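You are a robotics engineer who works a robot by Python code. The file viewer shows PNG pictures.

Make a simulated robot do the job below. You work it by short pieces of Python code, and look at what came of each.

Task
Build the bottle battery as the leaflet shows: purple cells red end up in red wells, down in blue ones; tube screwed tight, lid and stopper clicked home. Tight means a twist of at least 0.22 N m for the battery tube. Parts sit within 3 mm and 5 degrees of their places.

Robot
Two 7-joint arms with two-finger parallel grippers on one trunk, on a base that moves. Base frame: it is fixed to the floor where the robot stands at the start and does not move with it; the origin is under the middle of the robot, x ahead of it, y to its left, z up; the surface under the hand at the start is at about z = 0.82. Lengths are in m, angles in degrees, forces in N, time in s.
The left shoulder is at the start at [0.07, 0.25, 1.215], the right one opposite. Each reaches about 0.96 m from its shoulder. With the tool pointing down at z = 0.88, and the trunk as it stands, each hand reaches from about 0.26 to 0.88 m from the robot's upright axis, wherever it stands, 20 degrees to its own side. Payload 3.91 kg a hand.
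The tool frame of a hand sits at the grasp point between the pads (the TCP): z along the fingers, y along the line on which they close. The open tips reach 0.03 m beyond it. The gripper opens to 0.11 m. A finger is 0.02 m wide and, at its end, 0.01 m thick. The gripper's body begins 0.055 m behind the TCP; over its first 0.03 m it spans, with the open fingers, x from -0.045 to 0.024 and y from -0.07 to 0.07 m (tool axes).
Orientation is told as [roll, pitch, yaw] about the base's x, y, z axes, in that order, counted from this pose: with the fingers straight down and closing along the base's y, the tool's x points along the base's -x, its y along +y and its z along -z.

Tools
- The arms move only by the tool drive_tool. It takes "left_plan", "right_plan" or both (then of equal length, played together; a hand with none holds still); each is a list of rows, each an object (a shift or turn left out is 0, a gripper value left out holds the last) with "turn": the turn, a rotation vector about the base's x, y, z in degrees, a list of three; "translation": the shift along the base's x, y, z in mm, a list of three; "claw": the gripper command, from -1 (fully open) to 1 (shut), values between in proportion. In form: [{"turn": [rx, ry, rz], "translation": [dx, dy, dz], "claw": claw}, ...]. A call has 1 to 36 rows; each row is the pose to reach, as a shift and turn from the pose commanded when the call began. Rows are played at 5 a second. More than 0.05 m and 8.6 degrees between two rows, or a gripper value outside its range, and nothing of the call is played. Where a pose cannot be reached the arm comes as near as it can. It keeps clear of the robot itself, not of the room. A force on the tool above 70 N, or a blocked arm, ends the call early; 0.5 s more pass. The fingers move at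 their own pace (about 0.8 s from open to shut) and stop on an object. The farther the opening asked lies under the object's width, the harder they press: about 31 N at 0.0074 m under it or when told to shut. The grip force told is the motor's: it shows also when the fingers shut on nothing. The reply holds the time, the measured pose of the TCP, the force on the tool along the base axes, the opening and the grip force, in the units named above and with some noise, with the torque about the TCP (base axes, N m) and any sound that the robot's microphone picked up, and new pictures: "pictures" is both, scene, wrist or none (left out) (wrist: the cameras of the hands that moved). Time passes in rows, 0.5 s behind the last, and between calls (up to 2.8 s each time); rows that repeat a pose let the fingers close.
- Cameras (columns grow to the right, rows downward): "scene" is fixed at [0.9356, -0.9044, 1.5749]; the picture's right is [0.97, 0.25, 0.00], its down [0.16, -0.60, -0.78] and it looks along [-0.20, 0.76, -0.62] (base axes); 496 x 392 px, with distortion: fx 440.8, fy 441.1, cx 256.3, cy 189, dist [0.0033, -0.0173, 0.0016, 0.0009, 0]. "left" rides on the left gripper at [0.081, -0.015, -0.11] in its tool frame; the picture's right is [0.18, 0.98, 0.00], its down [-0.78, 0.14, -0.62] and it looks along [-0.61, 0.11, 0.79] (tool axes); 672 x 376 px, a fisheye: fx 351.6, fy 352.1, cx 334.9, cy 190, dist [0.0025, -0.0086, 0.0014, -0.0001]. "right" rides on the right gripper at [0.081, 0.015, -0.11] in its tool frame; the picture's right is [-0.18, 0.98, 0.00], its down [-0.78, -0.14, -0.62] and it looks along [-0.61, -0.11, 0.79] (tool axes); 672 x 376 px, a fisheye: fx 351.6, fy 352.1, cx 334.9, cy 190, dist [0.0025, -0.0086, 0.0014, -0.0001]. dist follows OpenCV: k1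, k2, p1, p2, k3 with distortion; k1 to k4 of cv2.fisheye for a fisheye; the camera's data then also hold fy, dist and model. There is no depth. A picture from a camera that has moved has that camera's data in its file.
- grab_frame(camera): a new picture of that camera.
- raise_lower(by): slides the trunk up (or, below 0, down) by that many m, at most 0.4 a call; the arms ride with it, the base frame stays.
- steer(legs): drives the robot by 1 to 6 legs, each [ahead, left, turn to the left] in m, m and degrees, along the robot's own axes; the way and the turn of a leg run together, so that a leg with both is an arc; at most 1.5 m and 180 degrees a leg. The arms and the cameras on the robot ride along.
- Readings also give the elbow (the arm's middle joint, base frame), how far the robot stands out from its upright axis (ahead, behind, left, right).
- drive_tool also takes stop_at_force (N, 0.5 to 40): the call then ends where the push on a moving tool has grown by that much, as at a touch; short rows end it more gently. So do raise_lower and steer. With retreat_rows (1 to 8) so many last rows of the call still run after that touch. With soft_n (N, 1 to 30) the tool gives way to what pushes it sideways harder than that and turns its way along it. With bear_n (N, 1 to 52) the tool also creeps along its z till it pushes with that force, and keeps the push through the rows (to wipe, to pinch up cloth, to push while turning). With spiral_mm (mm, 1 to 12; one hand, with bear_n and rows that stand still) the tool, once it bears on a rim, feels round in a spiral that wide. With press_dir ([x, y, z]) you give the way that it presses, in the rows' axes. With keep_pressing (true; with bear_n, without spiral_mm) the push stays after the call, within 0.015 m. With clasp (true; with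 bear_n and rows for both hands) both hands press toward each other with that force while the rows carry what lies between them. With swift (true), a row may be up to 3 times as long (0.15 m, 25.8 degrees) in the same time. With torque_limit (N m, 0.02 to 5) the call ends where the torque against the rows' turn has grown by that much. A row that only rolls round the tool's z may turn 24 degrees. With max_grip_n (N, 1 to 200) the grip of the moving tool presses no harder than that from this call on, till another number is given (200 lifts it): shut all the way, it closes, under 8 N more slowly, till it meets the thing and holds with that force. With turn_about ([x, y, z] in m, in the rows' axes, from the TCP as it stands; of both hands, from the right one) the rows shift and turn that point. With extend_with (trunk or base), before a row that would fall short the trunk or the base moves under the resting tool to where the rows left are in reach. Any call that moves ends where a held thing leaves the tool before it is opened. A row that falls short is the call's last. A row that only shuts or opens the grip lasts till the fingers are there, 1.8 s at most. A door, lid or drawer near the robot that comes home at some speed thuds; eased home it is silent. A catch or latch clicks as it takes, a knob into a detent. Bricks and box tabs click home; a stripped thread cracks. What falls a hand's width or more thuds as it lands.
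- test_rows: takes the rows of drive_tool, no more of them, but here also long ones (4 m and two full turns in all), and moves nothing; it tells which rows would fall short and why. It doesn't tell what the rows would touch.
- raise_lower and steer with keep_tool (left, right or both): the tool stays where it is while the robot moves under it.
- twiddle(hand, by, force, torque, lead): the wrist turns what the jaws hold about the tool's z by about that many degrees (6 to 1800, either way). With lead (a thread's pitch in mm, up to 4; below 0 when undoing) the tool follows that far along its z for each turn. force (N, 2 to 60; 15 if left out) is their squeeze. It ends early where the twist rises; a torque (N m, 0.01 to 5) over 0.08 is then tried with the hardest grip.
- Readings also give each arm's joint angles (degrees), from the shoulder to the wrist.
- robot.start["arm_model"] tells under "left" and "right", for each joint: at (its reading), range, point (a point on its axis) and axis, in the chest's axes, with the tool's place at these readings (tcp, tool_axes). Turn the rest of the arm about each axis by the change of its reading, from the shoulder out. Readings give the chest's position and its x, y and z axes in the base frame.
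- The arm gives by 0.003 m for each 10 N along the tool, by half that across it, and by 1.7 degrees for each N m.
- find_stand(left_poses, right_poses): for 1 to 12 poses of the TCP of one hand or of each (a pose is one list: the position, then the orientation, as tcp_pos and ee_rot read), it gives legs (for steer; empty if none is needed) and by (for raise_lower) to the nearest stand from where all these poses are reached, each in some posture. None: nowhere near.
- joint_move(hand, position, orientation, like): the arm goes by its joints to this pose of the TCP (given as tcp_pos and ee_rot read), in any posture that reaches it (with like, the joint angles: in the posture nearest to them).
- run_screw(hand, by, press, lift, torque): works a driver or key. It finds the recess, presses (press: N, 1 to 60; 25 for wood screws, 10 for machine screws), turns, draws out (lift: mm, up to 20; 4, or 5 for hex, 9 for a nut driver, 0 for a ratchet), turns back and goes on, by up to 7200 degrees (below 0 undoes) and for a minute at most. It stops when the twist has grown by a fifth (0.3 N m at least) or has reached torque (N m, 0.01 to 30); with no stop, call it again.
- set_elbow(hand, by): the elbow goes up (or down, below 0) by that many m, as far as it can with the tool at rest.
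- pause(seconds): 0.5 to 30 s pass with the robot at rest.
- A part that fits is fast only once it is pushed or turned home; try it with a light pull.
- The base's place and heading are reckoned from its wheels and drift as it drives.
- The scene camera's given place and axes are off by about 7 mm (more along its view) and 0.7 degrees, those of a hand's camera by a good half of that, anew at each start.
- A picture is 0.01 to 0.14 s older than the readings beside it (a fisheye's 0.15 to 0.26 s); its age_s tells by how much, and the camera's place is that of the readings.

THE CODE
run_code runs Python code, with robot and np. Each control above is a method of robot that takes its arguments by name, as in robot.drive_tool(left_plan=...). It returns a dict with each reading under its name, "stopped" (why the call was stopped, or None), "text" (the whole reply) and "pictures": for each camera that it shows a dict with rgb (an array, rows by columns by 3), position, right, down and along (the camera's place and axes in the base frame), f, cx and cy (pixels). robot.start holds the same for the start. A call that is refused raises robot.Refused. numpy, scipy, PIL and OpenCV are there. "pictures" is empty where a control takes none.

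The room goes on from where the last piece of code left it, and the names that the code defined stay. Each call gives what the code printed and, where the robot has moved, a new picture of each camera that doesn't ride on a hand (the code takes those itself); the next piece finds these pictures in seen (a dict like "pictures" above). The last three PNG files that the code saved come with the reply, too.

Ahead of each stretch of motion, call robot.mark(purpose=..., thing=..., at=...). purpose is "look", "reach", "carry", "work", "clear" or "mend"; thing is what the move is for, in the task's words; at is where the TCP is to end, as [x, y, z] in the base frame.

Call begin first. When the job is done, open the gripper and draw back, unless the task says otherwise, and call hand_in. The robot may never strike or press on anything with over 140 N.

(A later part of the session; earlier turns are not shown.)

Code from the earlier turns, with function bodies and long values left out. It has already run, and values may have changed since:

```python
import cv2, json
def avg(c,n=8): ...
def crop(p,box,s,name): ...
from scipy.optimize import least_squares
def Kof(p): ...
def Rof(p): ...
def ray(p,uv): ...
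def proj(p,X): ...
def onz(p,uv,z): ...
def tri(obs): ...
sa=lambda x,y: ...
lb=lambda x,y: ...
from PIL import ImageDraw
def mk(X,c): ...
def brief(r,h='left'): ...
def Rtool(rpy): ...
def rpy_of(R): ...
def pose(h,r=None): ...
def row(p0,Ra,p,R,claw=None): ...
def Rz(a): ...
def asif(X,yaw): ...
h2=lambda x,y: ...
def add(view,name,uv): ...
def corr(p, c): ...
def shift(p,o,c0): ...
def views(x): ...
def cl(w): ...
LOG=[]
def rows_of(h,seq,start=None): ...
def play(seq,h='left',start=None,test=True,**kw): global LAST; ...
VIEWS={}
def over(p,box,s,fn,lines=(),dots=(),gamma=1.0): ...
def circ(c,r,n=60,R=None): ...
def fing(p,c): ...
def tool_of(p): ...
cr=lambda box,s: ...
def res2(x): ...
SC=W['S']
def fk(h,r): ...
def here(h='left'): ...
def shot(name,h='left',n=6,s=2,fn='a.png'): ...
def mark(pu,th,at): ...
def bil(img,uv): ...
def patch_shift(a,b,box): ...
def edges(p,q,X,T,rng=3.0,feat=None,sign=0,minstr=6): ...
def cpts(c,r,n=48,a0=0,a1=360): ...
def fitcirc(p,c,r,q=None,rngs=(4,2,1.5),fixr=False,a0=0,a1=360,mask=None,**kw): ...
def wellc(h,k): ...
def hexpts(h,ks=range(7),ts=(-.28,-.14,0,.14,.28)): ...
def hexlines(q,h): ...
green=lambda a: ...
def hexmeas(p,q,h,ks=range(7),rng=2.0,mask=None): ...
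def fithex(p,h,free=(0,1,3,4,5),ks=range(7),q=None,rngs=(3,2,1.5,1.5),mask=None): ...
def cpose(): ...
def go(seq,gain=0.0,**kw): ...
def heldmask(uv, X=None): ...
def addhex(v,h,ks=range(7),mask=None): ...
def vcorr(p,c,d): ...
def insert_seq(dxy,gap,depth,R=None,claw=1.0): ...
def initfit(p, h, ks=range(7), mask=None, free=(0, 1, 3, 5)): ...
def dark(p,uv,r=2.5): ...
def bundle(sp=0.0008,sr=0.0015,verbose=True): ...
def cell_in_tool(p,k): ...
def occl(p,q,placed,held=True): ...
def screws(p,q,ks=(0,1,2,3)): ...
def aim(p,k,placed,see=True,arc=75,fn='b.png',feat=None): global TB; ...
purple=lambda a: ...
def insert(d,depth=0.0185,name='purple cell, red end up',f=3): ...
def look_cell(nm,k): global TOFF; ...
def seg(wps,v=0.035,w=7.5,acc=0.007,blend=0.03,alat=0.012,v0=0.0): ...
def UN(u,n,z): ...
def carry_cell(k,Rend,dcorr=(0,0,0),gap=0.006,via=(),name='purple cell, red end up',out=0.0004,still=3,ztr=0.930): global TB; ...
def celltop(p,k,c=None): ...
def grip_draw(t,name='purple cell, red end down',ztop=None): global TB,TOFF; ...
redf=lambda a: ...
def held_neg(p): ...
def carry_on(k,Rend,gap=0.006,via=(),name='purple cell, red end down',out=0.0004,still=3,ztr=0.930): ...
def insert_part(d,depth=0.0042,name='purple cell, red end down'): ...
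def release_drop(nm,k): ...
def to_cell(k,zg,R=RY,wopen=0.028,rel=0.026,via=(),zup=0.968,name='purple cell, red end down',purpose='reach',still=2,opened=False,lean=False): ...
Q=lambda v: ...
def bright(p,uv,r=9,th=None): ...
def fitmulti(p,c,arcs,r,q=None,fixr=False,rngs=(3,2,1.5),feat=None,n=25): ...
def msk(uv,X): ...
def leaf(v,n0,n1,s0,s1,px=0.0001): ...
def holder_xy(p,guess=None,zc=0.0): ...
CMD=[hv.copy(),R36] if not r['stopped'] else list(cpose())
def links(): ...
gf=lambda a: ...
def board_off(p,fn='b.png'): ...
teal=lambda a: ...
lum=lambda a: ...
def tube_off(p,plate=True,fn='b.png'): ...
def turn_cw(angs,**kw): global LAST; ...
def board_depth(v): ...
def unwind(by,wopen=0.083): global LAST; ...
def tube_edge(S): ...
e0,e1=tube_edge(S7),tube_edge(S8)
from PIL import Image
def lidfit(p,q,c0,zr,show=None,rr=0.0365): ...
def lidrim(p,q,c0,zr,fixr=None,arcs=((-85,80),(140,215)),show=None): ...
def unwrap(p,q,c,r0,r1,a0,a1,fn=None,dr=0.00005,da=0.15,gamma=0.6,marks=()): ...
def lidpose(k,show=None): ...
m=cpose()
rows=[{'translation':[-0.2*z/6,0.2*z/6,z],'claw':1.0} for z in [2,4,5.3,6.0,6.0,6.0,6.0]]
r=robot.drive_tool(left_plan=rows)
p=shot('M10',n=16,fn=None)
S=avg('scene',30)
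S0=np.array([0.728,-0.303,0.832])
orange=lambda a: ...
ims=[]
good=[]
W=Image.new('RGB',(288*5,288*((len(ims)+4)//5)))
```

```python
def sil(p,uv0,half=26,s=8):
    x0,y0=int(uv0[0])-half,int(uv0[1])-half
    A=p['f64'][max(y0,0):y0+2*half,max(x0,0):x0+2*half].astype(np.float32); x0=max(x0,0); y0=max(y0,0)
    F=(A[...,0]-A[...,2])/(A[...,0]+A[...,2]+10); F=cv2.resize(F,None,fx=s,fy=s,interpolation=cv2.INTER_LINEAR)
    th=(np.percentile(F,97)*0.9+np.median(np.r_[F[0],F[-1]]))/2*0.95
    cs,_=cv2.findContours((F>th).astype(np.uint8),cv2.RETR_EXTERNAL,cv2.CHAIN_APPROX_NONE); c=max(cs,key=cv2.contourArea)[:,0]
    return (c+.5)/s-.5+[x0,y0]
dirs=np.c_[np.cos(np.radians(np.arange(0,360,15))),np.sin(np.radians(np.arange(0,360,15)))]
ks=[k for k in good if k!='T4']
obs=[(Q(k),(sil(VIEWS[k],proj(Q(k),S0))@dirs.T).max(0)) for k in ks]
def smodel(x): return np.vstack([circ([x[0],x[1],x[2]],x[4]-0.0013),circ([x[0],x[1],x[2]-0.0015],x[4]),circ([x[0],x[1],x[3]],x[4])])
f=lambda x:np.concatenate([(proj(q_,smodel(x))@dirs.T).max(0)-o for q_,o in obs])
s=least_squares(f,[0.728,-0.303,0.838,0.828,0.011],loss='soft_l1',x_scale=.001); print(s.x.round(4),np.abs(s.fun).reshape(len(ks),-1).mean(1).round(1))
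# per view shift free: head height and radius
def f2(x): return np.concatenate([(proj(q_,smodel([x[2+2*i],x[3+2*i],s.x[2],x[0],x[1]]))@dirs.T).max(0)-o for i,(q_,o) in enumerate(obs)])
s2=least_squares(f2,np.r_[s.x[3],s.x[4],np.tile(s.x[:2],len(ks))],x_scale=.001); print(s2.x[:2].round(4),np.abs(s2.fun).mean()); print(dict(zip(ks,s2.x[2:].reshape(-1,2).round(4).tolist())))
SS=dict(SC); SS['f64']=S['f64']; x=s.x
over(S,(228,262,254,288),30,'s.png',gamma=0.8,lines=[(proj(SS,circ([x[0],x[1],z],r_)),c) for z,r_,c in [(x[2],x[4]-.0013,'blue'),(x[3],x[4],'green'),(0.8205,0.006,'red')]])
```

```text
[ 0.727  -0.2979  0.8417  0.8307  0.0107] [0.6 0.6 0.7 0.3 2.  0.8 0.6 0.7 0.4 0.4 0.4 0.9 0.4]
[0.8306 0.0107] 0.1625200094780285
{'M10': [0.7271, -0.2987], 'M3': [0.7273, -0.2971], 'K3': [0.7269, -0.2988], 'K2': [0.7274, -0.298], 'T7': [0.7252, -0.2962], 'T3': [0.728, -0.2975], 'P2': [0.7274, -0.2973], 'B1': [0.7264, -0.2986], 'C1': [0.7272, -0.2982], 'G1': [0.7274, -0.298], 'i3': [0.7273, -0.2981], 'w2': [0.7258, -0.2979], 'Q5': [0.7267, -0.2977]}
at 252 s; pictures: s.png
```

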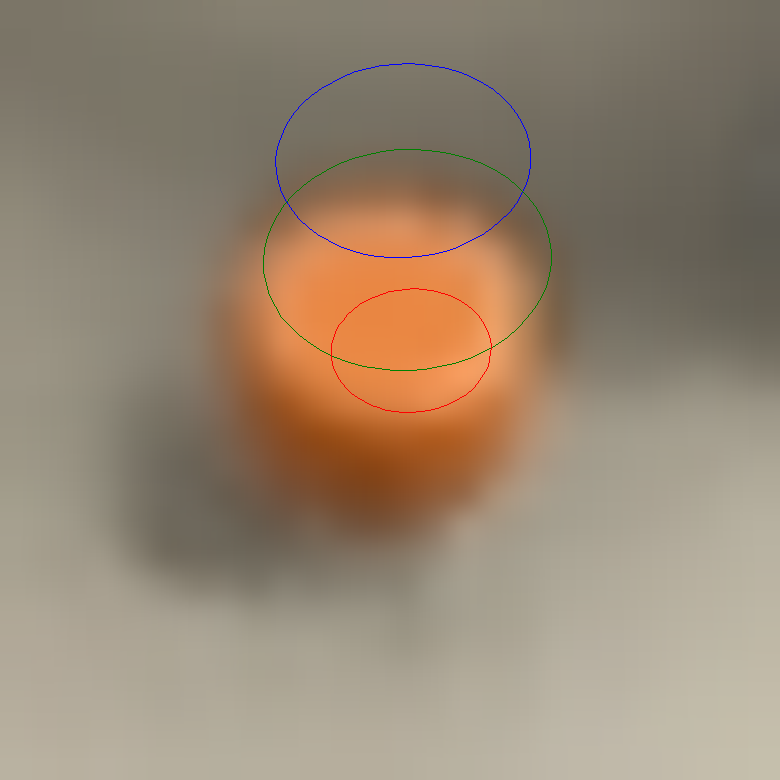

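```python
m=cpose(); CMD[0],CMD[1]=m[0]+[0,0,0.001],m[1]
p0,R0=CMD[0].copy(),CMD[1].copy()
ST=np.array([0.7271,-0.2979]); RS=Rtool([0,0,30])
up=p0+[0,0,0.03]; Ru=Rtool([0,0,-66])
mark('clear','lid',up)
r=go([(p0,R0,cl(0.044))]+seg([(p0,R0,cl(0.044)),(up,Ru,cl(0.044))],v=0.03,acc=0.01))
hov=np.r_[ST,0.905]
path=seg([(up,Ru,cl(0.044)),(np.r_[ST+[0.004,0.003],1.018],Rtool([0,0,-8]),cl(0.04)),(np.r_[ST,0.95],RS,cl(0.04)),(hov,RS,cl(0.04))],v=0.03,w=8.2,acc=0.008,blend=[0,0.035,0.02,0])
BA=np.array([0.8105,-0.2368])
for s_ in path:
    loc=s_[1].T@(np.r_[BA,0.9755]-s_[0]); print(s_[0].round(3),rpy_of(s_[1])[2].round(0),'battery top in tool',(loc*1000).round(0))
```

```text
5 rows; err mm [0.6 0.4 0.6]
t 253.3 stop None | left [0.8114, -0.237, 1.0267] [0.1, 0.3, -66.0] F [0.8, -0.5, -0.2] M [0.0, 0.03, 0.01] open 0.0442 grip 0.1 q [62.0, 23.9, -63.8, 57.4, 61.1, -87.3, -16.6] elb [0.5559, 0.0334, 1.2478]
   >> left joints allow a turn about the tool's z of: [150.0, -230.0]
   >> stops so far: 1
  C err mm [0.5 0.6 1.6] deg [ 0.19 -0.01 -0.21]
[ 0.809 -0.239  1.026] -65.0 battery top in tool [ 1.  2. 50.]
[ 0.805 -0.242  1.025] -62.0 battery top in tool [ 2.  7. 50.]
[ 0.797 -0.247  1.025] -56.0 battery top in tool [ 1. 17. 49.]
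[ 0.787 -0.255  1.024] -48.0 battery top in tool [-2. 30. 48.]
[ 0.775 -0.263  1.022] -40.0 battery top in tool [-10.  43.  47.]
[ 0.764 -0.271  1.021] -32.0 battery top in tool [-21.  54.  46.]
[ 0.753 -0.279  1.02 ] -24.0 battery top in tool [-35.  62.  44.]
[ 0.745 -0.285  1.016] -16.0 battery top in tool [-50.  64.  41.]
[ 0.738 -0.29   1.011] -7.0 battery top in tool [-65.  62.  36.]
[ 0.732 -0.294  1.001] 1.0 battery top in tool [-79.  56.  25.]
[ 0.729 -0.296  0.988] 9.0 battery top in tool [-89.  46.  12.]
[ 0.728 -0.297  0.973] 17.0 battery top in tool [-96.  33.  -2.]
[ 0.728 -0.297  0.959] 25.0 battery top in tool [-101.   19.  -16.]
[ 0.727 -0.298  0.941] 30.0 battery top in tool [-103.   11.  -34.]
[ 0.727 -0.298  0.921] 30.0 battery top in tool [-103.   11.  -54.]
[ 0.727 -0.298  0.909] 30.0 battery top in tool [-103.   11.  -66.]
[ 0.727 -0.298  0.905] 30.0 battery top in tool [-103.   11.  -70.]
at 253 s; pictures: scene
```

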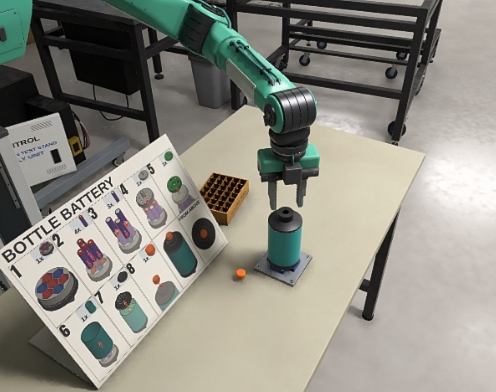

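```python
mark('reach','stopper',hov)
r=go(path+[path[-1]]*2)
p=shot('N0',n=12,fn='a.png'); q=Q('N0')
def stopfit(p,q,c0,ztop=0.8417,h=0.011,r=0.0107):
    o=(sil(p,proj(q,np.r_[c0,ztop-0.005]),half=32)@dirs.T).max(0)
    s=least_squares(lambda x:(proj(q,smodel([x[0],x[1],ztop,ztop-h,x[2]]))@dirs.T).max(0)-o,[*c0,r],x_scale=.001); return s.x.round(4),np.abs(s.fun).mean().round(2)
for zt in [0.838,0.840,0.8417,0.844]: print(zt,stopfit(p,q,ST,zt))
```

```text
19 rows; err mm [ 0.1  0.4 -1. ]
t 257.2 stop None | left [0.7272, -0.2975, 0.904] [-0.2, 0.3, 29.9] F [0.4, 0.2, 0.4] M [-0.01, 0.01, 0.0] open 0.0403 grip 0.1 q [46.7, 14.4, -54.3, 57.2, 44.3, -82.9, 83.1] elb [0.4926, -0.009, 1.1565]
   >> left joints allow a turn about the tool's z of: [260.0, -120.0]
   >> stops so far: 1
  C err mm [-1.5  0.6  0.9] deg [-0.18  0.2  -0.1 ]
N0 cam-derived [ 0.7256 -0.2973  0.9059] [-0.06  0.26 29.9 ] reading [ 0.7272 -0.2975  0.904 ]
0.838 (array([ 0.7261, -0.2992,  0.0108]), np.float64(0.37))
0.84 (array([ 0.7254, -0.2999,  0.0107]), np.float64(0.36))
0.8417 (array([ 0.7249, -0.3004,  0.0106]), np.float64(0.35))
0.844 (array([ 0.724 , -0.3011,  0.0104]), np.float64(0.35))
at 257 s; pictures: scene, a.png
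```

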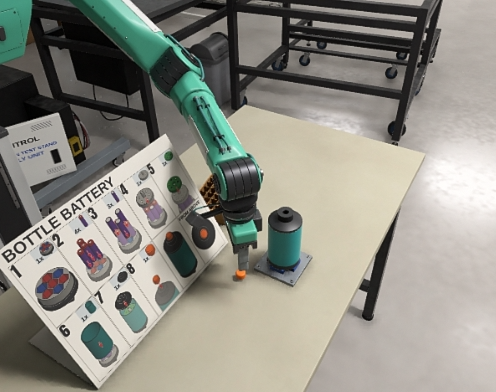

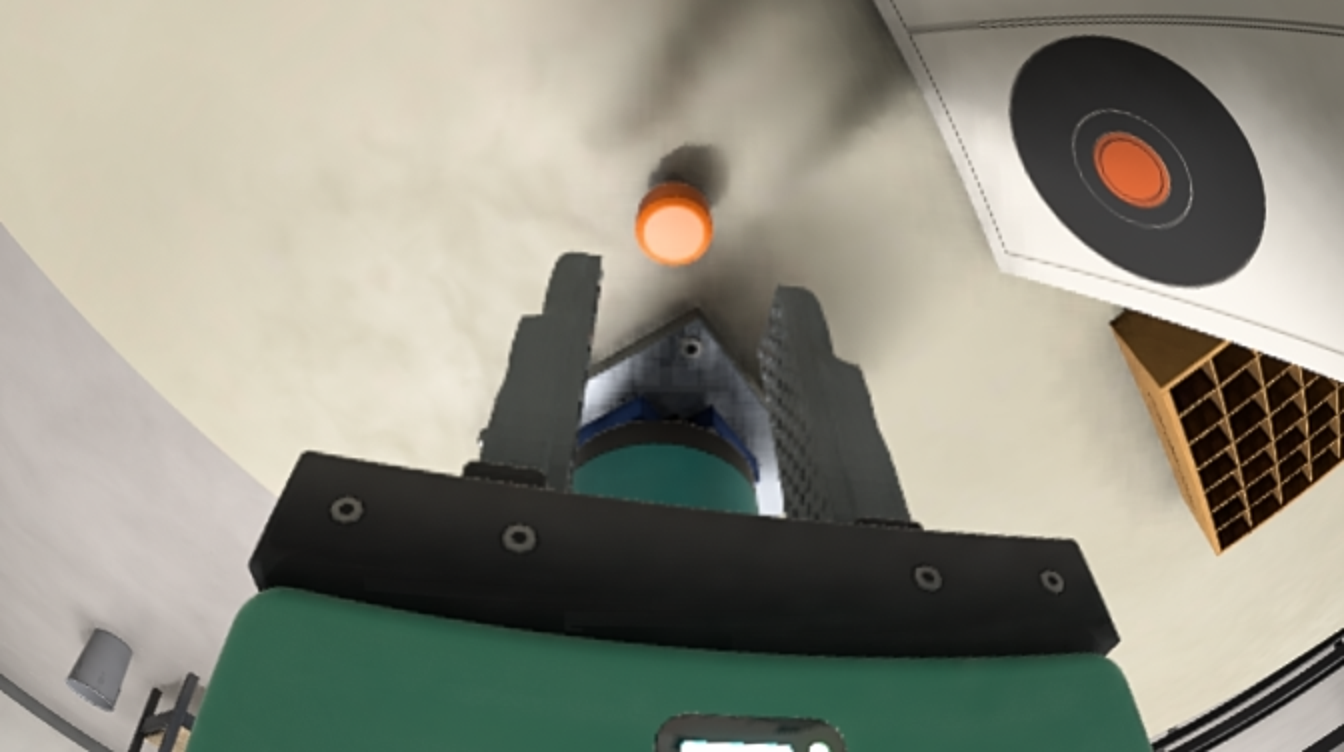

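```python
J=links()
el,wr=J[3],J[5]; corner=UN(0.553,-0.018,1.083)
for dz in (0,-0.045):
    A_=el+[0,0,dz]; B_=wr+[0,0,dz]; T_=np.linspace(0,1,50)[:,None]; P_=A_+(B_-A_)*T_
    edge=corner+(UN(0.702,-0.018,0.83)-corner)*T_; top=corner+(UN(0.553,-0.44,1.083)-corner)*T_
    print(dz,np.linalg.norm(P_[:,None]-np.vstack([edge,top])[None],axis=2).min().round(3))
for k in ks+['N0']:
    try: print(k,{i:v[1].tolist() for i,v in screws(VIEWS[k],Q(k)).items()})
    except Exception as e: print(k,'err',e)
```

```text
shoulder 0.179 0.067 1.417
elbow 0.479 0.12 1.157
wrist 0.776 -0.094 1.098
0 0.085
-0.045 0.066
M10 {1: [0.4, -0.1], 2: [0.5, -0.2], 3: [-1.8, 7.5]}
M3 {1: [1.1, 2.1], 2: [1.0, 1.7], 3: [-2.0, -2.2]}
K3 {1: [0.0, -0.6], 2: [0.2, -0.6], 3: [-6.7, 3.0]}
K2 {1: [-0.2, 0.5], 2: [0.7, 0.1], 3: [-3.2, 5.6]}
T7 {1: [0.9, 0.1], 2: [-0.8, 1.6], 3: [4.9, -4.8]}
T3 {0: [-6.9, -5.5], 1: [0.1, 2.3], 2: [0.3, 2.1]}
P2 {0: [1.2, 0.8], 1: [0.4, 1.9], 2: [1.1, 1.3], 3: [10.8, 2.2]}
B1 {0: [1.0, 0.0], 1: [1.2, 0.1], 2: [0.5, -0.3], 3: [2.8, -0.9]}
C1 {1: [0.2, 0.2], 2: [0.6, 0.1], 3: [0.2, 0.5]}
G1 {0: [0.5, -0.1], 1: [0.6, 0.1], 2: [0.3, -0.3], 3: [-8.0, 2.9]}
i3 {0: [0.1, -0.4], 1: [0.0, -0.7], 2: [0.1, -0.2], 3: [2.3, -0.6]}
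w2 {0: [-0.8, 0.2], 1: [-0.8, 0.3], 2: [-1.0, 0.1], 3: [-5.2, -0.5]}
Q5 {0: [1.0, 0.7], 1: [13.7, -7.1], 2: [0.6, 1.0], 3: [0.2, -5.6]}
N0 {2: [-0.3, -0.1], 3: [13.9, 4.4]}
at 257 s; pictures: none, as the robot has not moved
```

```python
off={'M10':(0.45,-0.15),'M3':(1.05,1.9),'K3':(0.1,-0.6),'K2':(0.25,0.3),'T3':(0.2,2.2),'P2':(0.9,1.3),'B1':(0.9,-0.1),'C1':(0.4,0.15),'G1':(0.45,-0.1),'i3':(0.1,-0.4),'w2':(-0.9,0.2),'Q5':(0.8,0.85),'N0':(-0.3,-0.1)}
def sil2(p,uv0,half=30,s=8):
    x0,y0=int(uv0[0])-half,int(uv0[1])-half
    A=p['f64'][max(y0,0):y0+2*half,max(x0,0):x0+2*half].astype(np.float32); x0=max(x0,0); y0=max(y0,0)
    F=(A[...,0]-A[...,2])/(A[...,0]+A[...,2]+10); F=cv2.resize(F,None,fx=s,fy=s,interpolation=cv2.INTER_LINEAR)
    th=(np.percentile(F,97)*0.8+np.median(np.r_[F[0],F[-1]]))/2
    cs,_=cv2.findContours((F>th).astype(np.uint8),cv2.RETR_EXTERNAL,cv2.CHAIN_APPROX_NONE); c=max(cs,key=cv2.contourArea)[:,0]
    return (c+.5)/s-.5+[x0,y0]
obs=[]
for k,o in off.items():
    q_=dict(Q(k)); q_['position']=q_['position']-np.r_[o,0]/1000
    obs.append((q_,(sil2(VIEWS[k],proj(q_,[0.727,-0.299,0.834]))@dirs.T).max(0),3 if k=='N0' else 2 if k=='T3' else 1))
f=lambda x:np.concatenate([((proj(q_,smodel(x))@dirs.T).max(0)-o)*w for q_,o,w in obs])
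s=least_squares(f,[0.728,-0.303,0.838,0.828,0.011],loss='soft_l1',x_scale=.001); print(s.x.round(4),np.abs(s.fun).reshape(len(obs),-1).mean(1).round(1)); x=s.x
q_=obs[-1][0]
over(VIEWS['N0'],(300,60,380,150),11,'a.png',gamma=0.8,lines=[(proj(q_,circ([x[0],x[1],z],r_)),c) for z,r_,c in [(x[2],x[4]-.0013,'blue'),(x[3],x[4],'green'),(0.8205,0.006,'red')]])
S=avg('scene',30); over(S,(215,225,275,290),15,'s.png',gamma=0.8)
```

```text
[ 0.7262 -0.2996  0.8394  0.8279  0.0108] [0.3 0.4 0.2 0.5 0.6 0.3 0.6 0.4 0.3 0.2 0.3 0.3 1.2]
at 257 s; pictures: a.png, s.png
```

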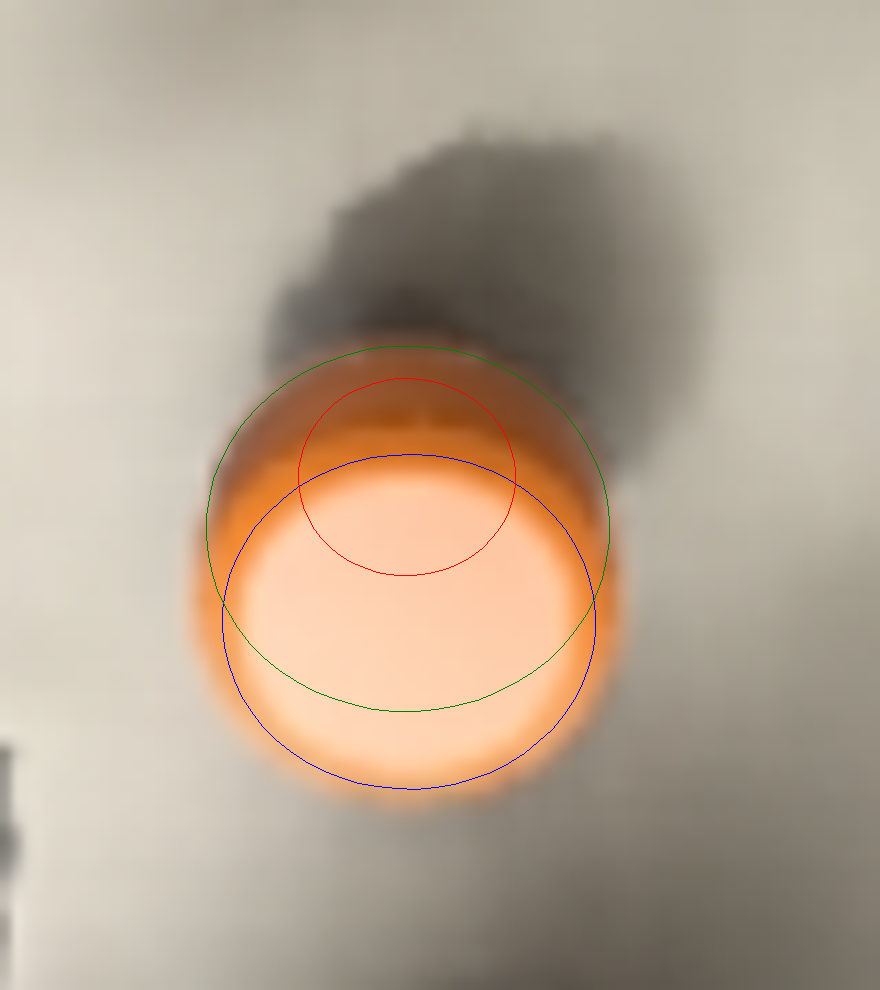

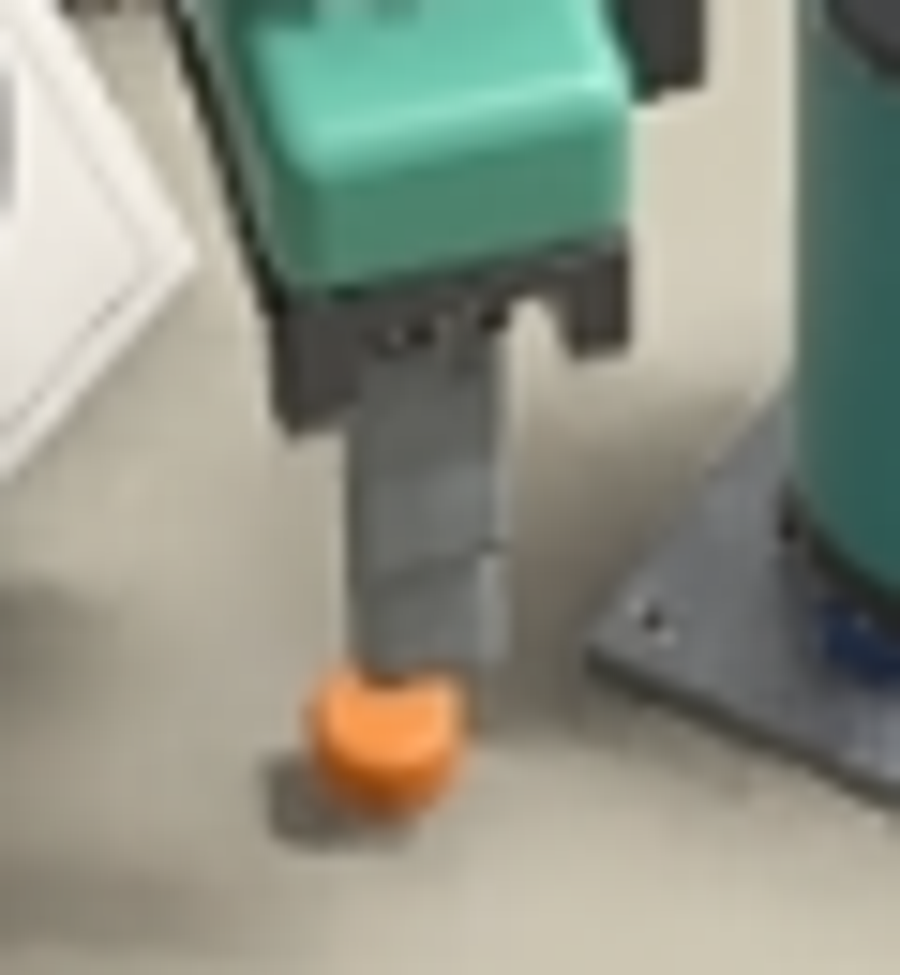

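```python
G=np.array([0.7260,-0.3003,0.8603])
mark('reach','stopper',G)
path=seg([(CMD[0],CMD[1],cl(0.04)),(G+[0,0,0.02],RS,cl(0.037)),(G,RS,cl(0.032))],v=0.016,acc=0.005,blend=[0,0.008,0])
r=go(path+[path[-1]])
p=shot('N1',n=12,fn=None); q=Q('N1'); links()
def stopfit2(p,q,c0,ztop,h=0.0115,fixr=None,half=34):
    o=(sil2(p,proj(q,np.r_[c0,ztop-0.005]),half=half)@dirs.T).max(0)
    s=least_squares(lambda x:(proj(q,smodel([x[0],x[1],ztop,ztop-h,x[2]]))@dirs.T).max(0)-o,[*c0,0.011],x_scale=.001,loss='soft_l1'); return s.x.round(4),np.abs(s.fun).mean().round(2)
for zt in [0.837,0.8394,0.842]:
    a_=stopfit2(VIEWS['N0'],Q('N0'),G[:2],zt); b_=stopfit2(p,q,G[:2],zt); print(zt,a_,b_,(p['cRt'].T@(np.r_[b_[0][:2],zt-0.005]-p['ctcp'])*1000).round(1))
over(p,(270,80,420,220),7,'a.png',gamma=0.8)
S=avg('scene',30); over(S,(215,225,275,290),15,'s.png',gamma=0.8)
```

```text
7 rows; err mm [-1.5  1.6  1.2]
t 259.2 stop None | left [0.7245, -0.2987, 0.8615] [0.1, 0.5, 29.8] F [-0.3, 0.0, -0.1] M [-0.02, 0.04, 0.0] open 0.0318 grip 0.0 q [45.8, 11.1, -54.6, 48.8, 43.1, -77.3, 80.2] elb [0.4828, -0.0296, 1.1486]
   >> left joints allow a turn about the tool's z of: [260.0, -100.0]
   >> stops so far: 1
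  C err mm [-1.6  1.1  1.5] deg [-0.12  0.35 -0.21]
N1 cam-derived [ 0.7244 -0.2992  0.8618] [ 0.07  0.36 29.79] reading [ 0.7245 -0.2987  0.8615]
shoulder 0.179 0.067 1.417
elbow 0.475 0.098 1.149
wrist 0.776 -0.097 1.053
0.837 (array([ 0.7266, -0.2988,  0.011 ]), np.float64(0.35)) (array([ 0.7266, -0.2975,  0.0111]), np.float64(0.38)) [-3.   0.3 29.8]
0.8394 (array([ 0.7257, -0.2996,  0.0108]), np.float64(0.35)) (array([ 0.7255, -0.2985,  0.0108]), np.float64(0.36)) [-1.5 -0.  27.4]
0.842 (array([ 0.7248, -0.3004,  0.0106]), np.float64(0.34)) (array([ 0.7243, -0.2996,  0.0106]), np.float64(0.33)) [ 0.1 -0.4 24.8]
at 259 s; pictures: scene, a.png, s.png
```

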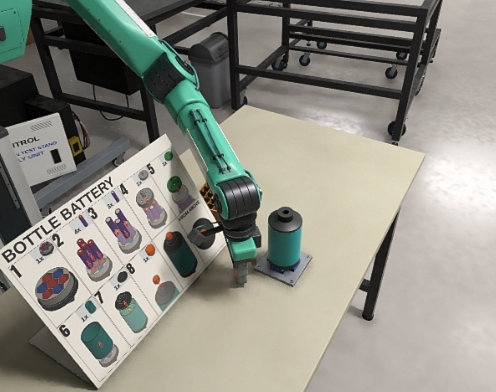

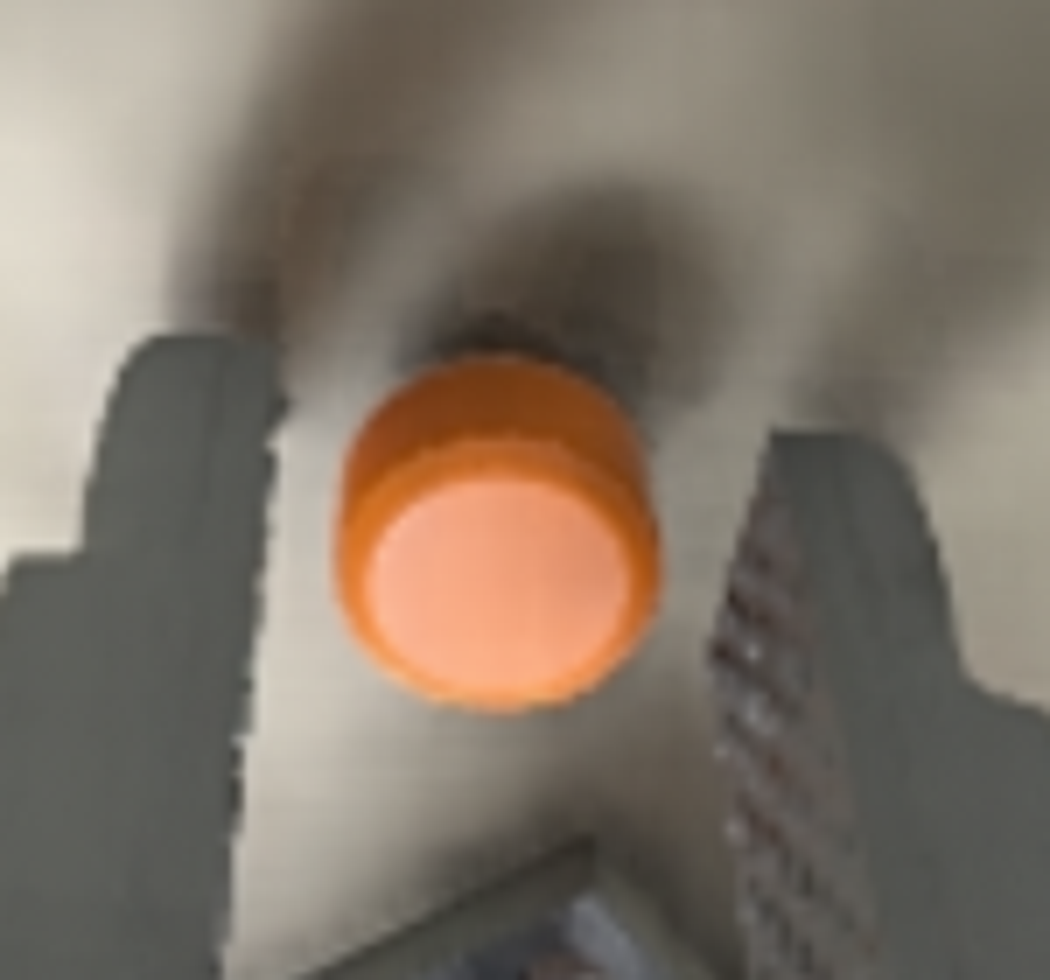

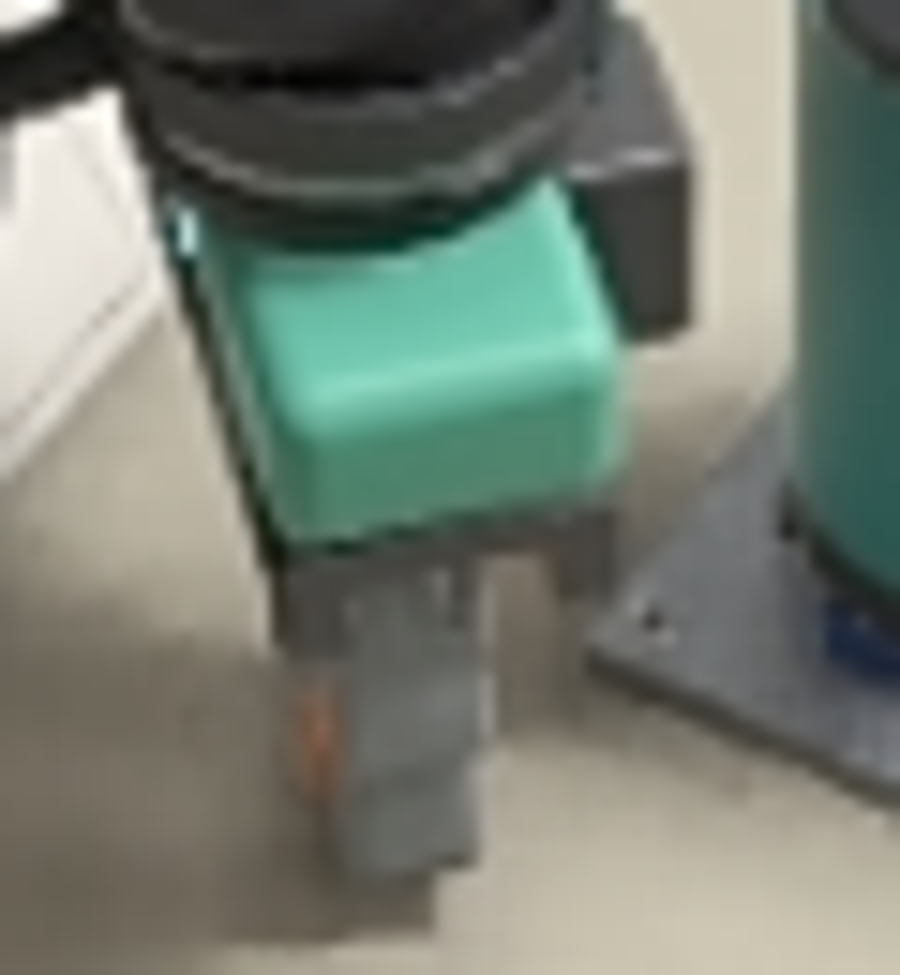

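```python
mark('reach','stopper',CMD[0])
r=go([(CMD[0]-[0,0,0.0004],CMD[1],cl(0.026)),(CMD[0]-[0,0,0.0006],CMD[1],cl(0.022)),(CMD[0]-[0,0,0.0006],CMD[1],1.0)])
p=shot('N2',n=12,fn=None); q=Q('N2')
over(p,(270,80,420,220),7,'a.png',gamma=0.8)
```

```text
3 rows; err mm [-1.7  1.5  1.5]
t 260.5 stop None | left [0.7243, -0.2988, 0.8612] [0.3, 0.3, 29.8] F [-0.2, 0.9, 0.5] M [0.01, -0.02, -0.04] open 0.0204 grip 30.5 q [45.9, 10.9, -54.6, 48.6, 43.0, -77.4, 80.1] elb [0.4851, -0.0305, 1.1476]
   >> left joints allow a turn about the tool's z of: [260.0, -100.0]
   >> stops so far: 1
  C err mm [-1.7  0.1  0.1] deg [ 0.03  0.47 -0.17]
N2 cam-derived [ 0.7243 -0.3002  0.8598] [ 0.26  0.39 29.83] reading [ 0.7243 -0.2988  0.8612]
at 261 s; pictures: scene, a.png
```

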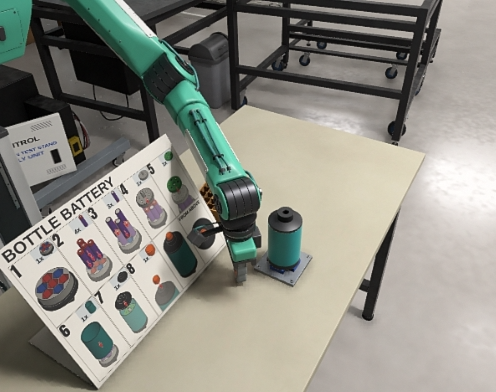

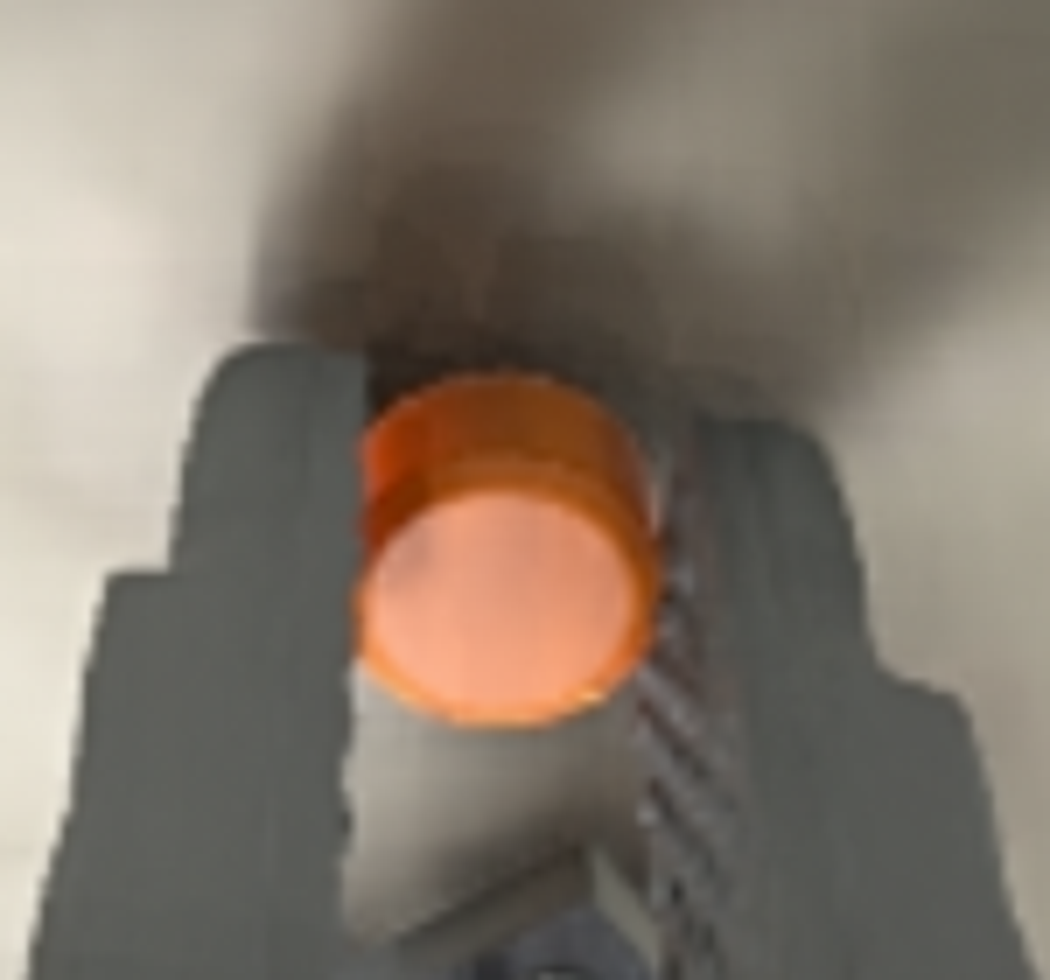

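```python
p0=CMD[0].copy()
hov=np.array([0.8100,-0.2362,1.036])
mark('carry','stopper',hov)
path=seg([(p0,RS,1.0),(p0+[0.002,0.001,0.09],RS,1.0),(np.array([0.752,-0.280,1.05]),RS,1.0),(hov+[0,0,0.008],RS,1.0),(hov,RS,1.0)],v=0.03,acc=0.007,blend=[0,0.04,0.035,0.007,0])
for s_ in path: print(s_[0].round(3),round(np.hypot(*(s_[0][:2]-BA)),3),round(s_[0][2]-0.04,3))
r=go(path+[path[-1]]*3)
p=shot('N3',n=16,fn=None); q=Q('N3')
over(p,(255,30,430,205),6,'a.png',gamma=0.6)
S=avg('scene',30); over(S,(260,175,315,240),16,'s.png',gamma=0.7)
```

```text
[ 0.726 -0.3    0.863] 0.106 0.823
[ 0.726 -0.3    0.874] 0.105 0.834
[ 0.727 -0.3    0.891] 0.105 0.851
[ 0.727 -0.3    0.915] 0.104 0.875
[ 0.729 -0.298  0.944] 0.102 0.904
[ 0.734 -0.294  0.973] 0.096 0.933
[ 0.74  -0.289  1.002] 0.088 0.962
[ 0.747 -0.284  1.027] 0.079 0.987
[ 0.759 -0.275  1.042] 0.064 1.002
[ 0.776 -0.262  1.047] 0.043 1.007
[ 0.793 -0.249  1.046] 0.021 1.006
[ 0.805 -0.24   1.045] 0.007 1.005
[ 0.81  -0.236  1.04 ] 0.001 1.0
[ 0.81  -0.236  1.036] 0.001 0.996
17 rows; err mm [-1.   1.2  0.6]
t 264.0 stop None | left [0.809, -0.235, 1.0366] [0.3, 0.3, 29.8] F [0.3, 0.0, -0.2] M [0.0, 0.0, 0.02] open 0.0204 grip 31.1 q [56.7, 21.1, -49.6, 58.6, 50.3, -94.0, 75.9] elb [0.5352, 0.0211, 1.2185]
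   >> left joints allow a turn about the tool's z of: [250.0, -140.0]
   >> stops so far: 1
  C err mm [-0.8  0.7  1. ] deg [ 0.08  0.49 -0.21]
N3 cam-derived [ 0.8092 -0.2355  1.037 ] [ 0.31  0.38 29.79] reading [ 0.809  -0.235   1.0366]
at 264 s; pictures: scene, a.png, s.png
```

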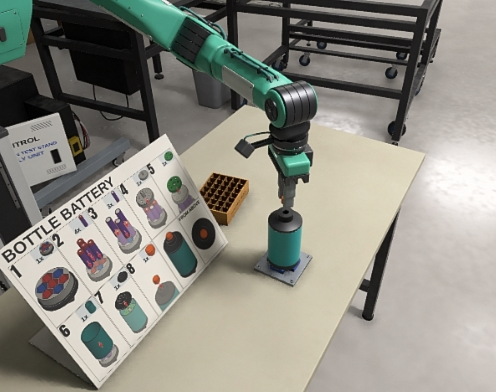

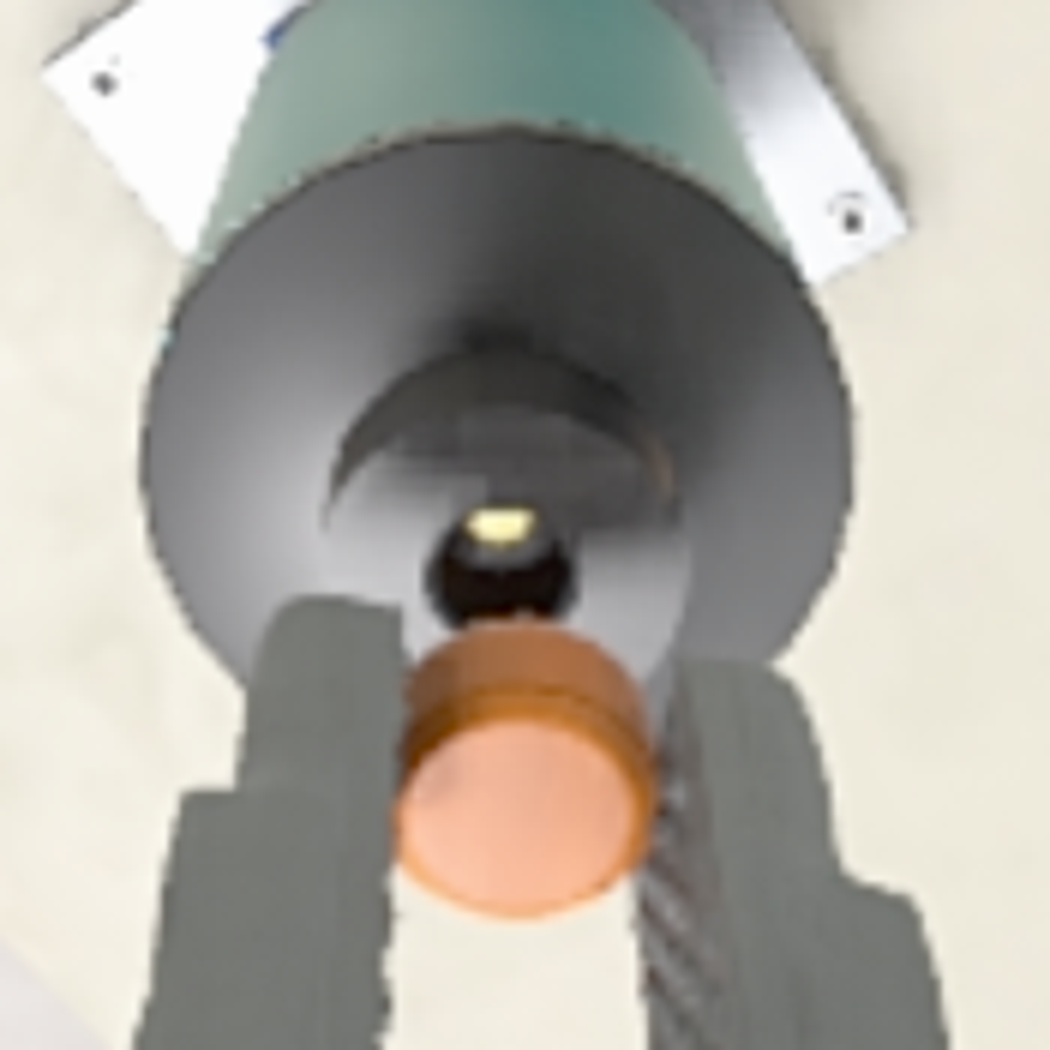

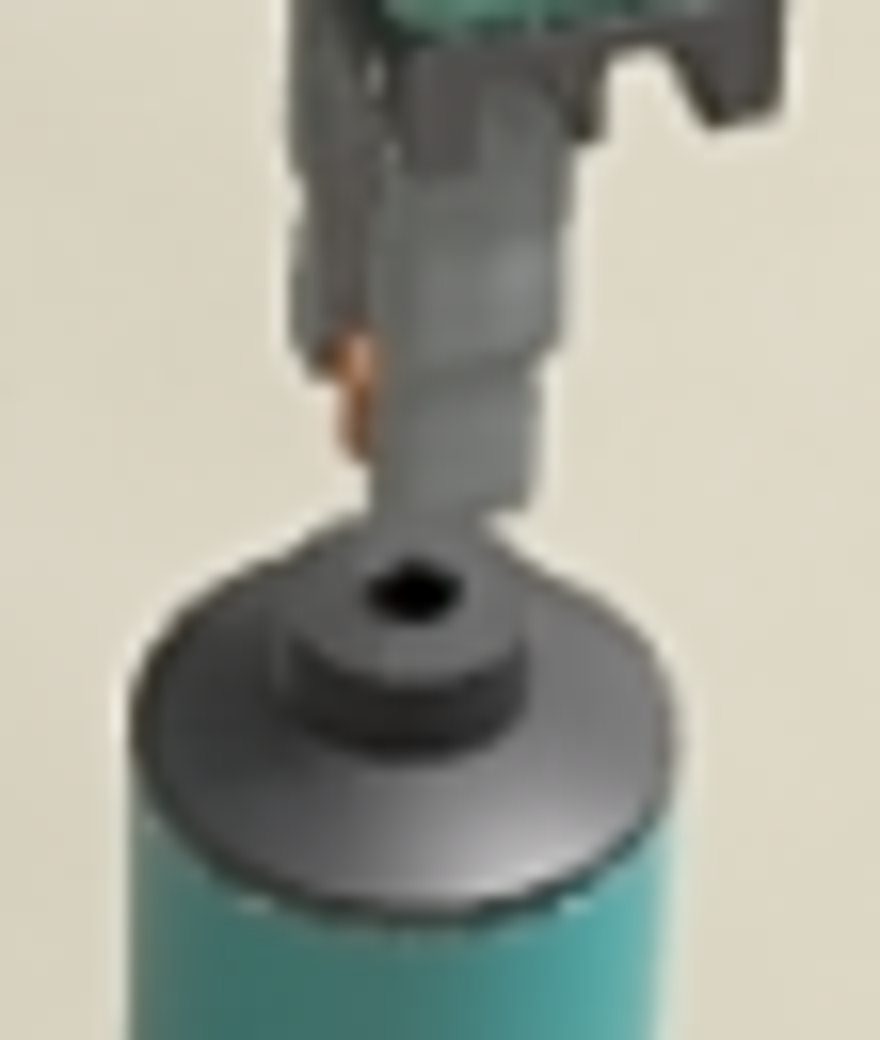

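```python
a=np.degrees(np.arctan2(p['cRt'][1,0],p['cRt'][0,0])); R_=p['cRt']; t_=p['ctcp']
tool=lambda X:(R_.T@(X-t_)*1000).round(1)
# stopper in the hand: flat top circle and head's lower edge
for dz in [0.0205,0.022]:
    c0=t_+R_@np.array([-0.0015,0,dz])
    c,r_,e,uvs=fitcirc(p,c0,0.0088,rngs=(3,2,1.5),feat=lambda x:x[...,2:3]); print('top',tool(c),round(r_,4),round(e,2),c.round(4))
    c0=t_+R_@np.array([-0.0015,0,dz+0.0115])
    cb,rb,e,uvb=fitmulti(p,c0,[(0,0,a-50,a+60)],0.011,q=q,fixr=True,rngs=(3,2,1.5),feat=redf,n=25); print('  lower edge',tool(cb),round(e,2),cb.round(4))
for zk in [0.9745,0.976,0.9775]:
    ck,rk,e,uvk=fitmulti(p,[0.810,-0.2362,zk],[(0,0,a-75,a+70)],0.017,q=q,fixr=True,rngs=(4,2,1.5),feat=lum,n=40)
    ch,rh,e2,uvh=fitmulti(p,ck,[(0,0,a-135,a-35),(0,0,a+35,a+135)],0.0068,q=q,rngs=(3,2,1.5),feat=lum,n=15)
    cr,rr,e3,uvr=fitmulti(p,ck-[0,0,0.023],[(0,0,a-120,a-60),(0,0,a+55,a+115),(0,0,a-40,a+40)],0.0366,q=q,rngs=(3,2,1.5),feat=lum,n=25)
    print(zk,'knob',ck.round(4),round(e,2),'hole',ch.round(4),round(rh,4),round(e2,2),'rim',cr.round(4),round(rr,4),round(e3,2))
over(p,(270,45,410,190),7,'a.png',gamma=0.6,dots=[(uvs,'blue'),(uvb,'cyan'),(uvk,'yellow'),(uvh,'red'),(uvr,'lime')])
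# the same for the lid when it was seated in the hand
pm=VIEWS['M9']; qm=Q('M9'); am=np.degrees(np.arctan2(pm['cRt'][1,0],pm['cRt'][0,0]))
for zk in [0.9745,0.976,0.9775]:
    cr,rr,e3,uvr=fitmulti(pm,[0.8105,-0.2375,zk-0.023],[(0,0,am-95,am-62),(0,0,am+50,am+85),(0,0,am+160,am+210)],0.0366,q=qm,rngs=(3,2,1.5),feat=lum,n=25); print('M9',zk,cr.round(4),round(rr,4))
print({i:v[1].tolist() for i,v in screws(p,q).items()},{i:v[1].tolist() for i,v in screws(pm,qm).items()})
```

```text
top [-2.3 -0.1 20.5] 0.0089 0.13 [ 0.8111 -0.2343  1.0165]
  lower edge [-2.1 -0.  32. ] 0.11 [ 0.8107 -0.2344  1.005 ]
top [-3.3  0.2 22. ] 0.009 0.13 [ 0.8118 -0.2337  1.015 ]
  lower edge [-2.8  0.2 33.5] 0.09 [ 0.8113 -0.2339  1.0035]
0.9745 knob [ 0.8083 -0.2379  0.9745] 0.14 hole [ 0.8083 -0.237   0.9745] 0.0071 0.22 rim [ 0.8118 -0.2343  0.9515] 0.037 0.12
0.976 knob [ 0.811  -0.2349  0.976 ] 0.1 hole [ 0.8114 -0.2348  0.976 ] 0.0072 0.15 rim [ 0.8113 -0.2348  0.953 ] 0.0368 0.11
0.9775 knob [ 0.8106 -0.2353  0.9775] 0.11 hole [ 0.8108 -0.2353  0.9775] 0.0071 0.15 rim [ 0.8108 -0.2353  0.9545] 0.0365 0.11
M9 0.9745 [ 0.8114 -0.2386  0.9515] 0.037
M9 0.976 [ 0.8109 -0.2379  0.953 ] 0.0367
M9 0.9775 [ 0.8104 -0.2371  0.9545] 0.0363
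{0: [1.2, 0.6], 1: [-7.2, 1.4], 3: [1.0, 0.9]} {1: [-0.3, 0.1], 2: [0.2, 0.1], 3: [-2.5, 7.9]}
at 264 s; pictures: a.png
```

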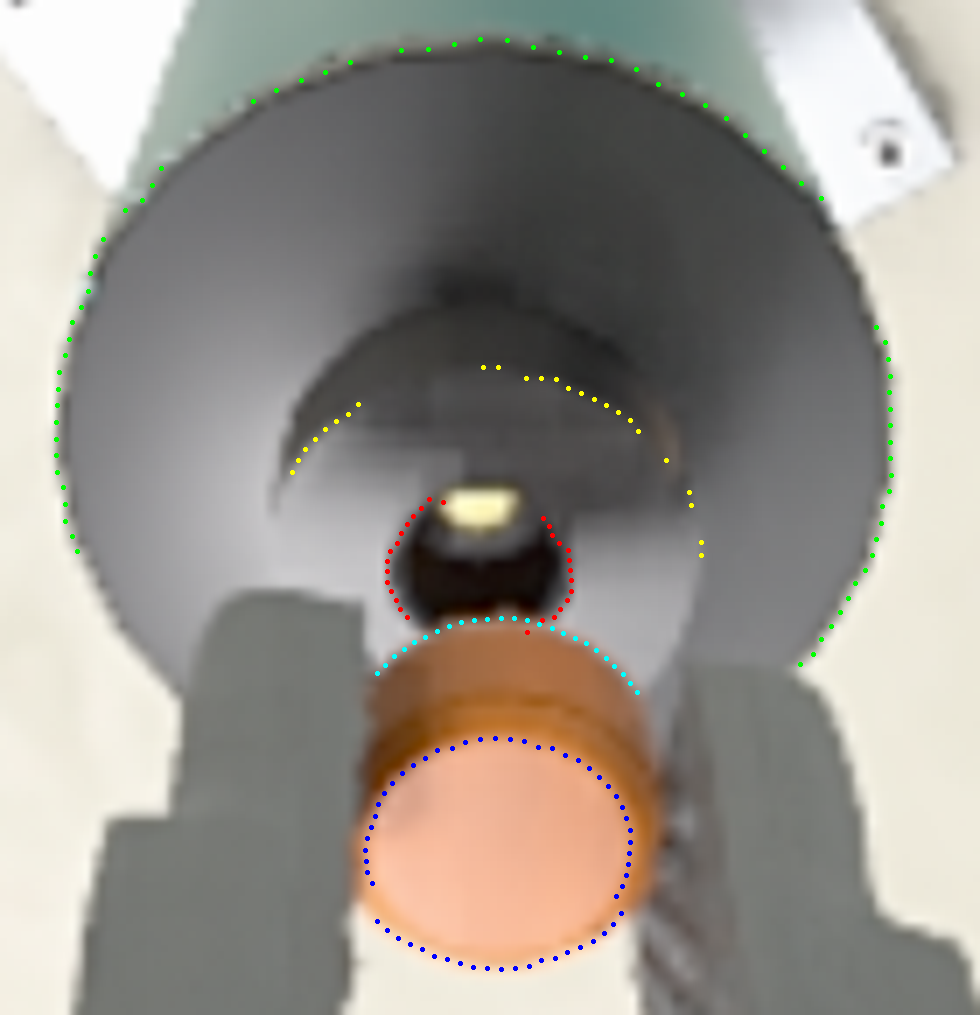

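```python
p0=CMD[0].copy(); d=np.array([0.0,-0.8,0])/1000
dz=np.cumsum([2.5,4.5,4.5,3.5,2.5,1.8,1.5,1.5,1.5,1.5,1.5,1.3,1.2,1.2,1.2])/1000
mark('carry','stopper',p0+d-[0,0,0.028])
r=go([(p0+d*min(1,(i+1)/2)-[0,0,z],CMD[1],1.0) for i,z in enumerate(dz)],stop_at_force=3.5)
p=shot('N4',n=16,fn=None); q=Q('N4'); over(p,(255,50,430,205),6,'a.png',gamma=0.6)
S=avg('scene',30); over(S,(260,185,315,240),16,'s.png',gamma=0.7)
```

```text
15 rows; err mm [-0.9 -0.6  6.4]
t 267.0 stop stopped in row 13 (left hand): the force on the tool changed by as much as was asked; the commanded pose now lies on the row's line, as far along as the tool got | left [0.8091, -0.2376, 1.0107] [0.5, 0.5, 29.8] F [-1.6, 0.6, 0.2] M [0.0, 0.12, 0.05] open 0.0204 grip 31.0 q [55.7, 19.8, -49.9, 55.5, 49.4, -91.4, 74.7] elb [0.5359, 0.0165, 1.2098]
   >> left joints allow a turn about the tool's z of: [250.0, -130.0]
   >> heard: snap
   >> stops so far: 1
   >> stopped in row 13 (left hand): the force on the tool changed by as much as was asked; the commanded pose now lies on the row's line, as far along as the tool got
N4 cam-derived [ 0.8094 -0.2348  1.0117] [ 0.43  0.5  29.75] reading [ 0.8091 -0.2376  1.0107]
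at 267 s; pictures: scene, a.png, s.png
```

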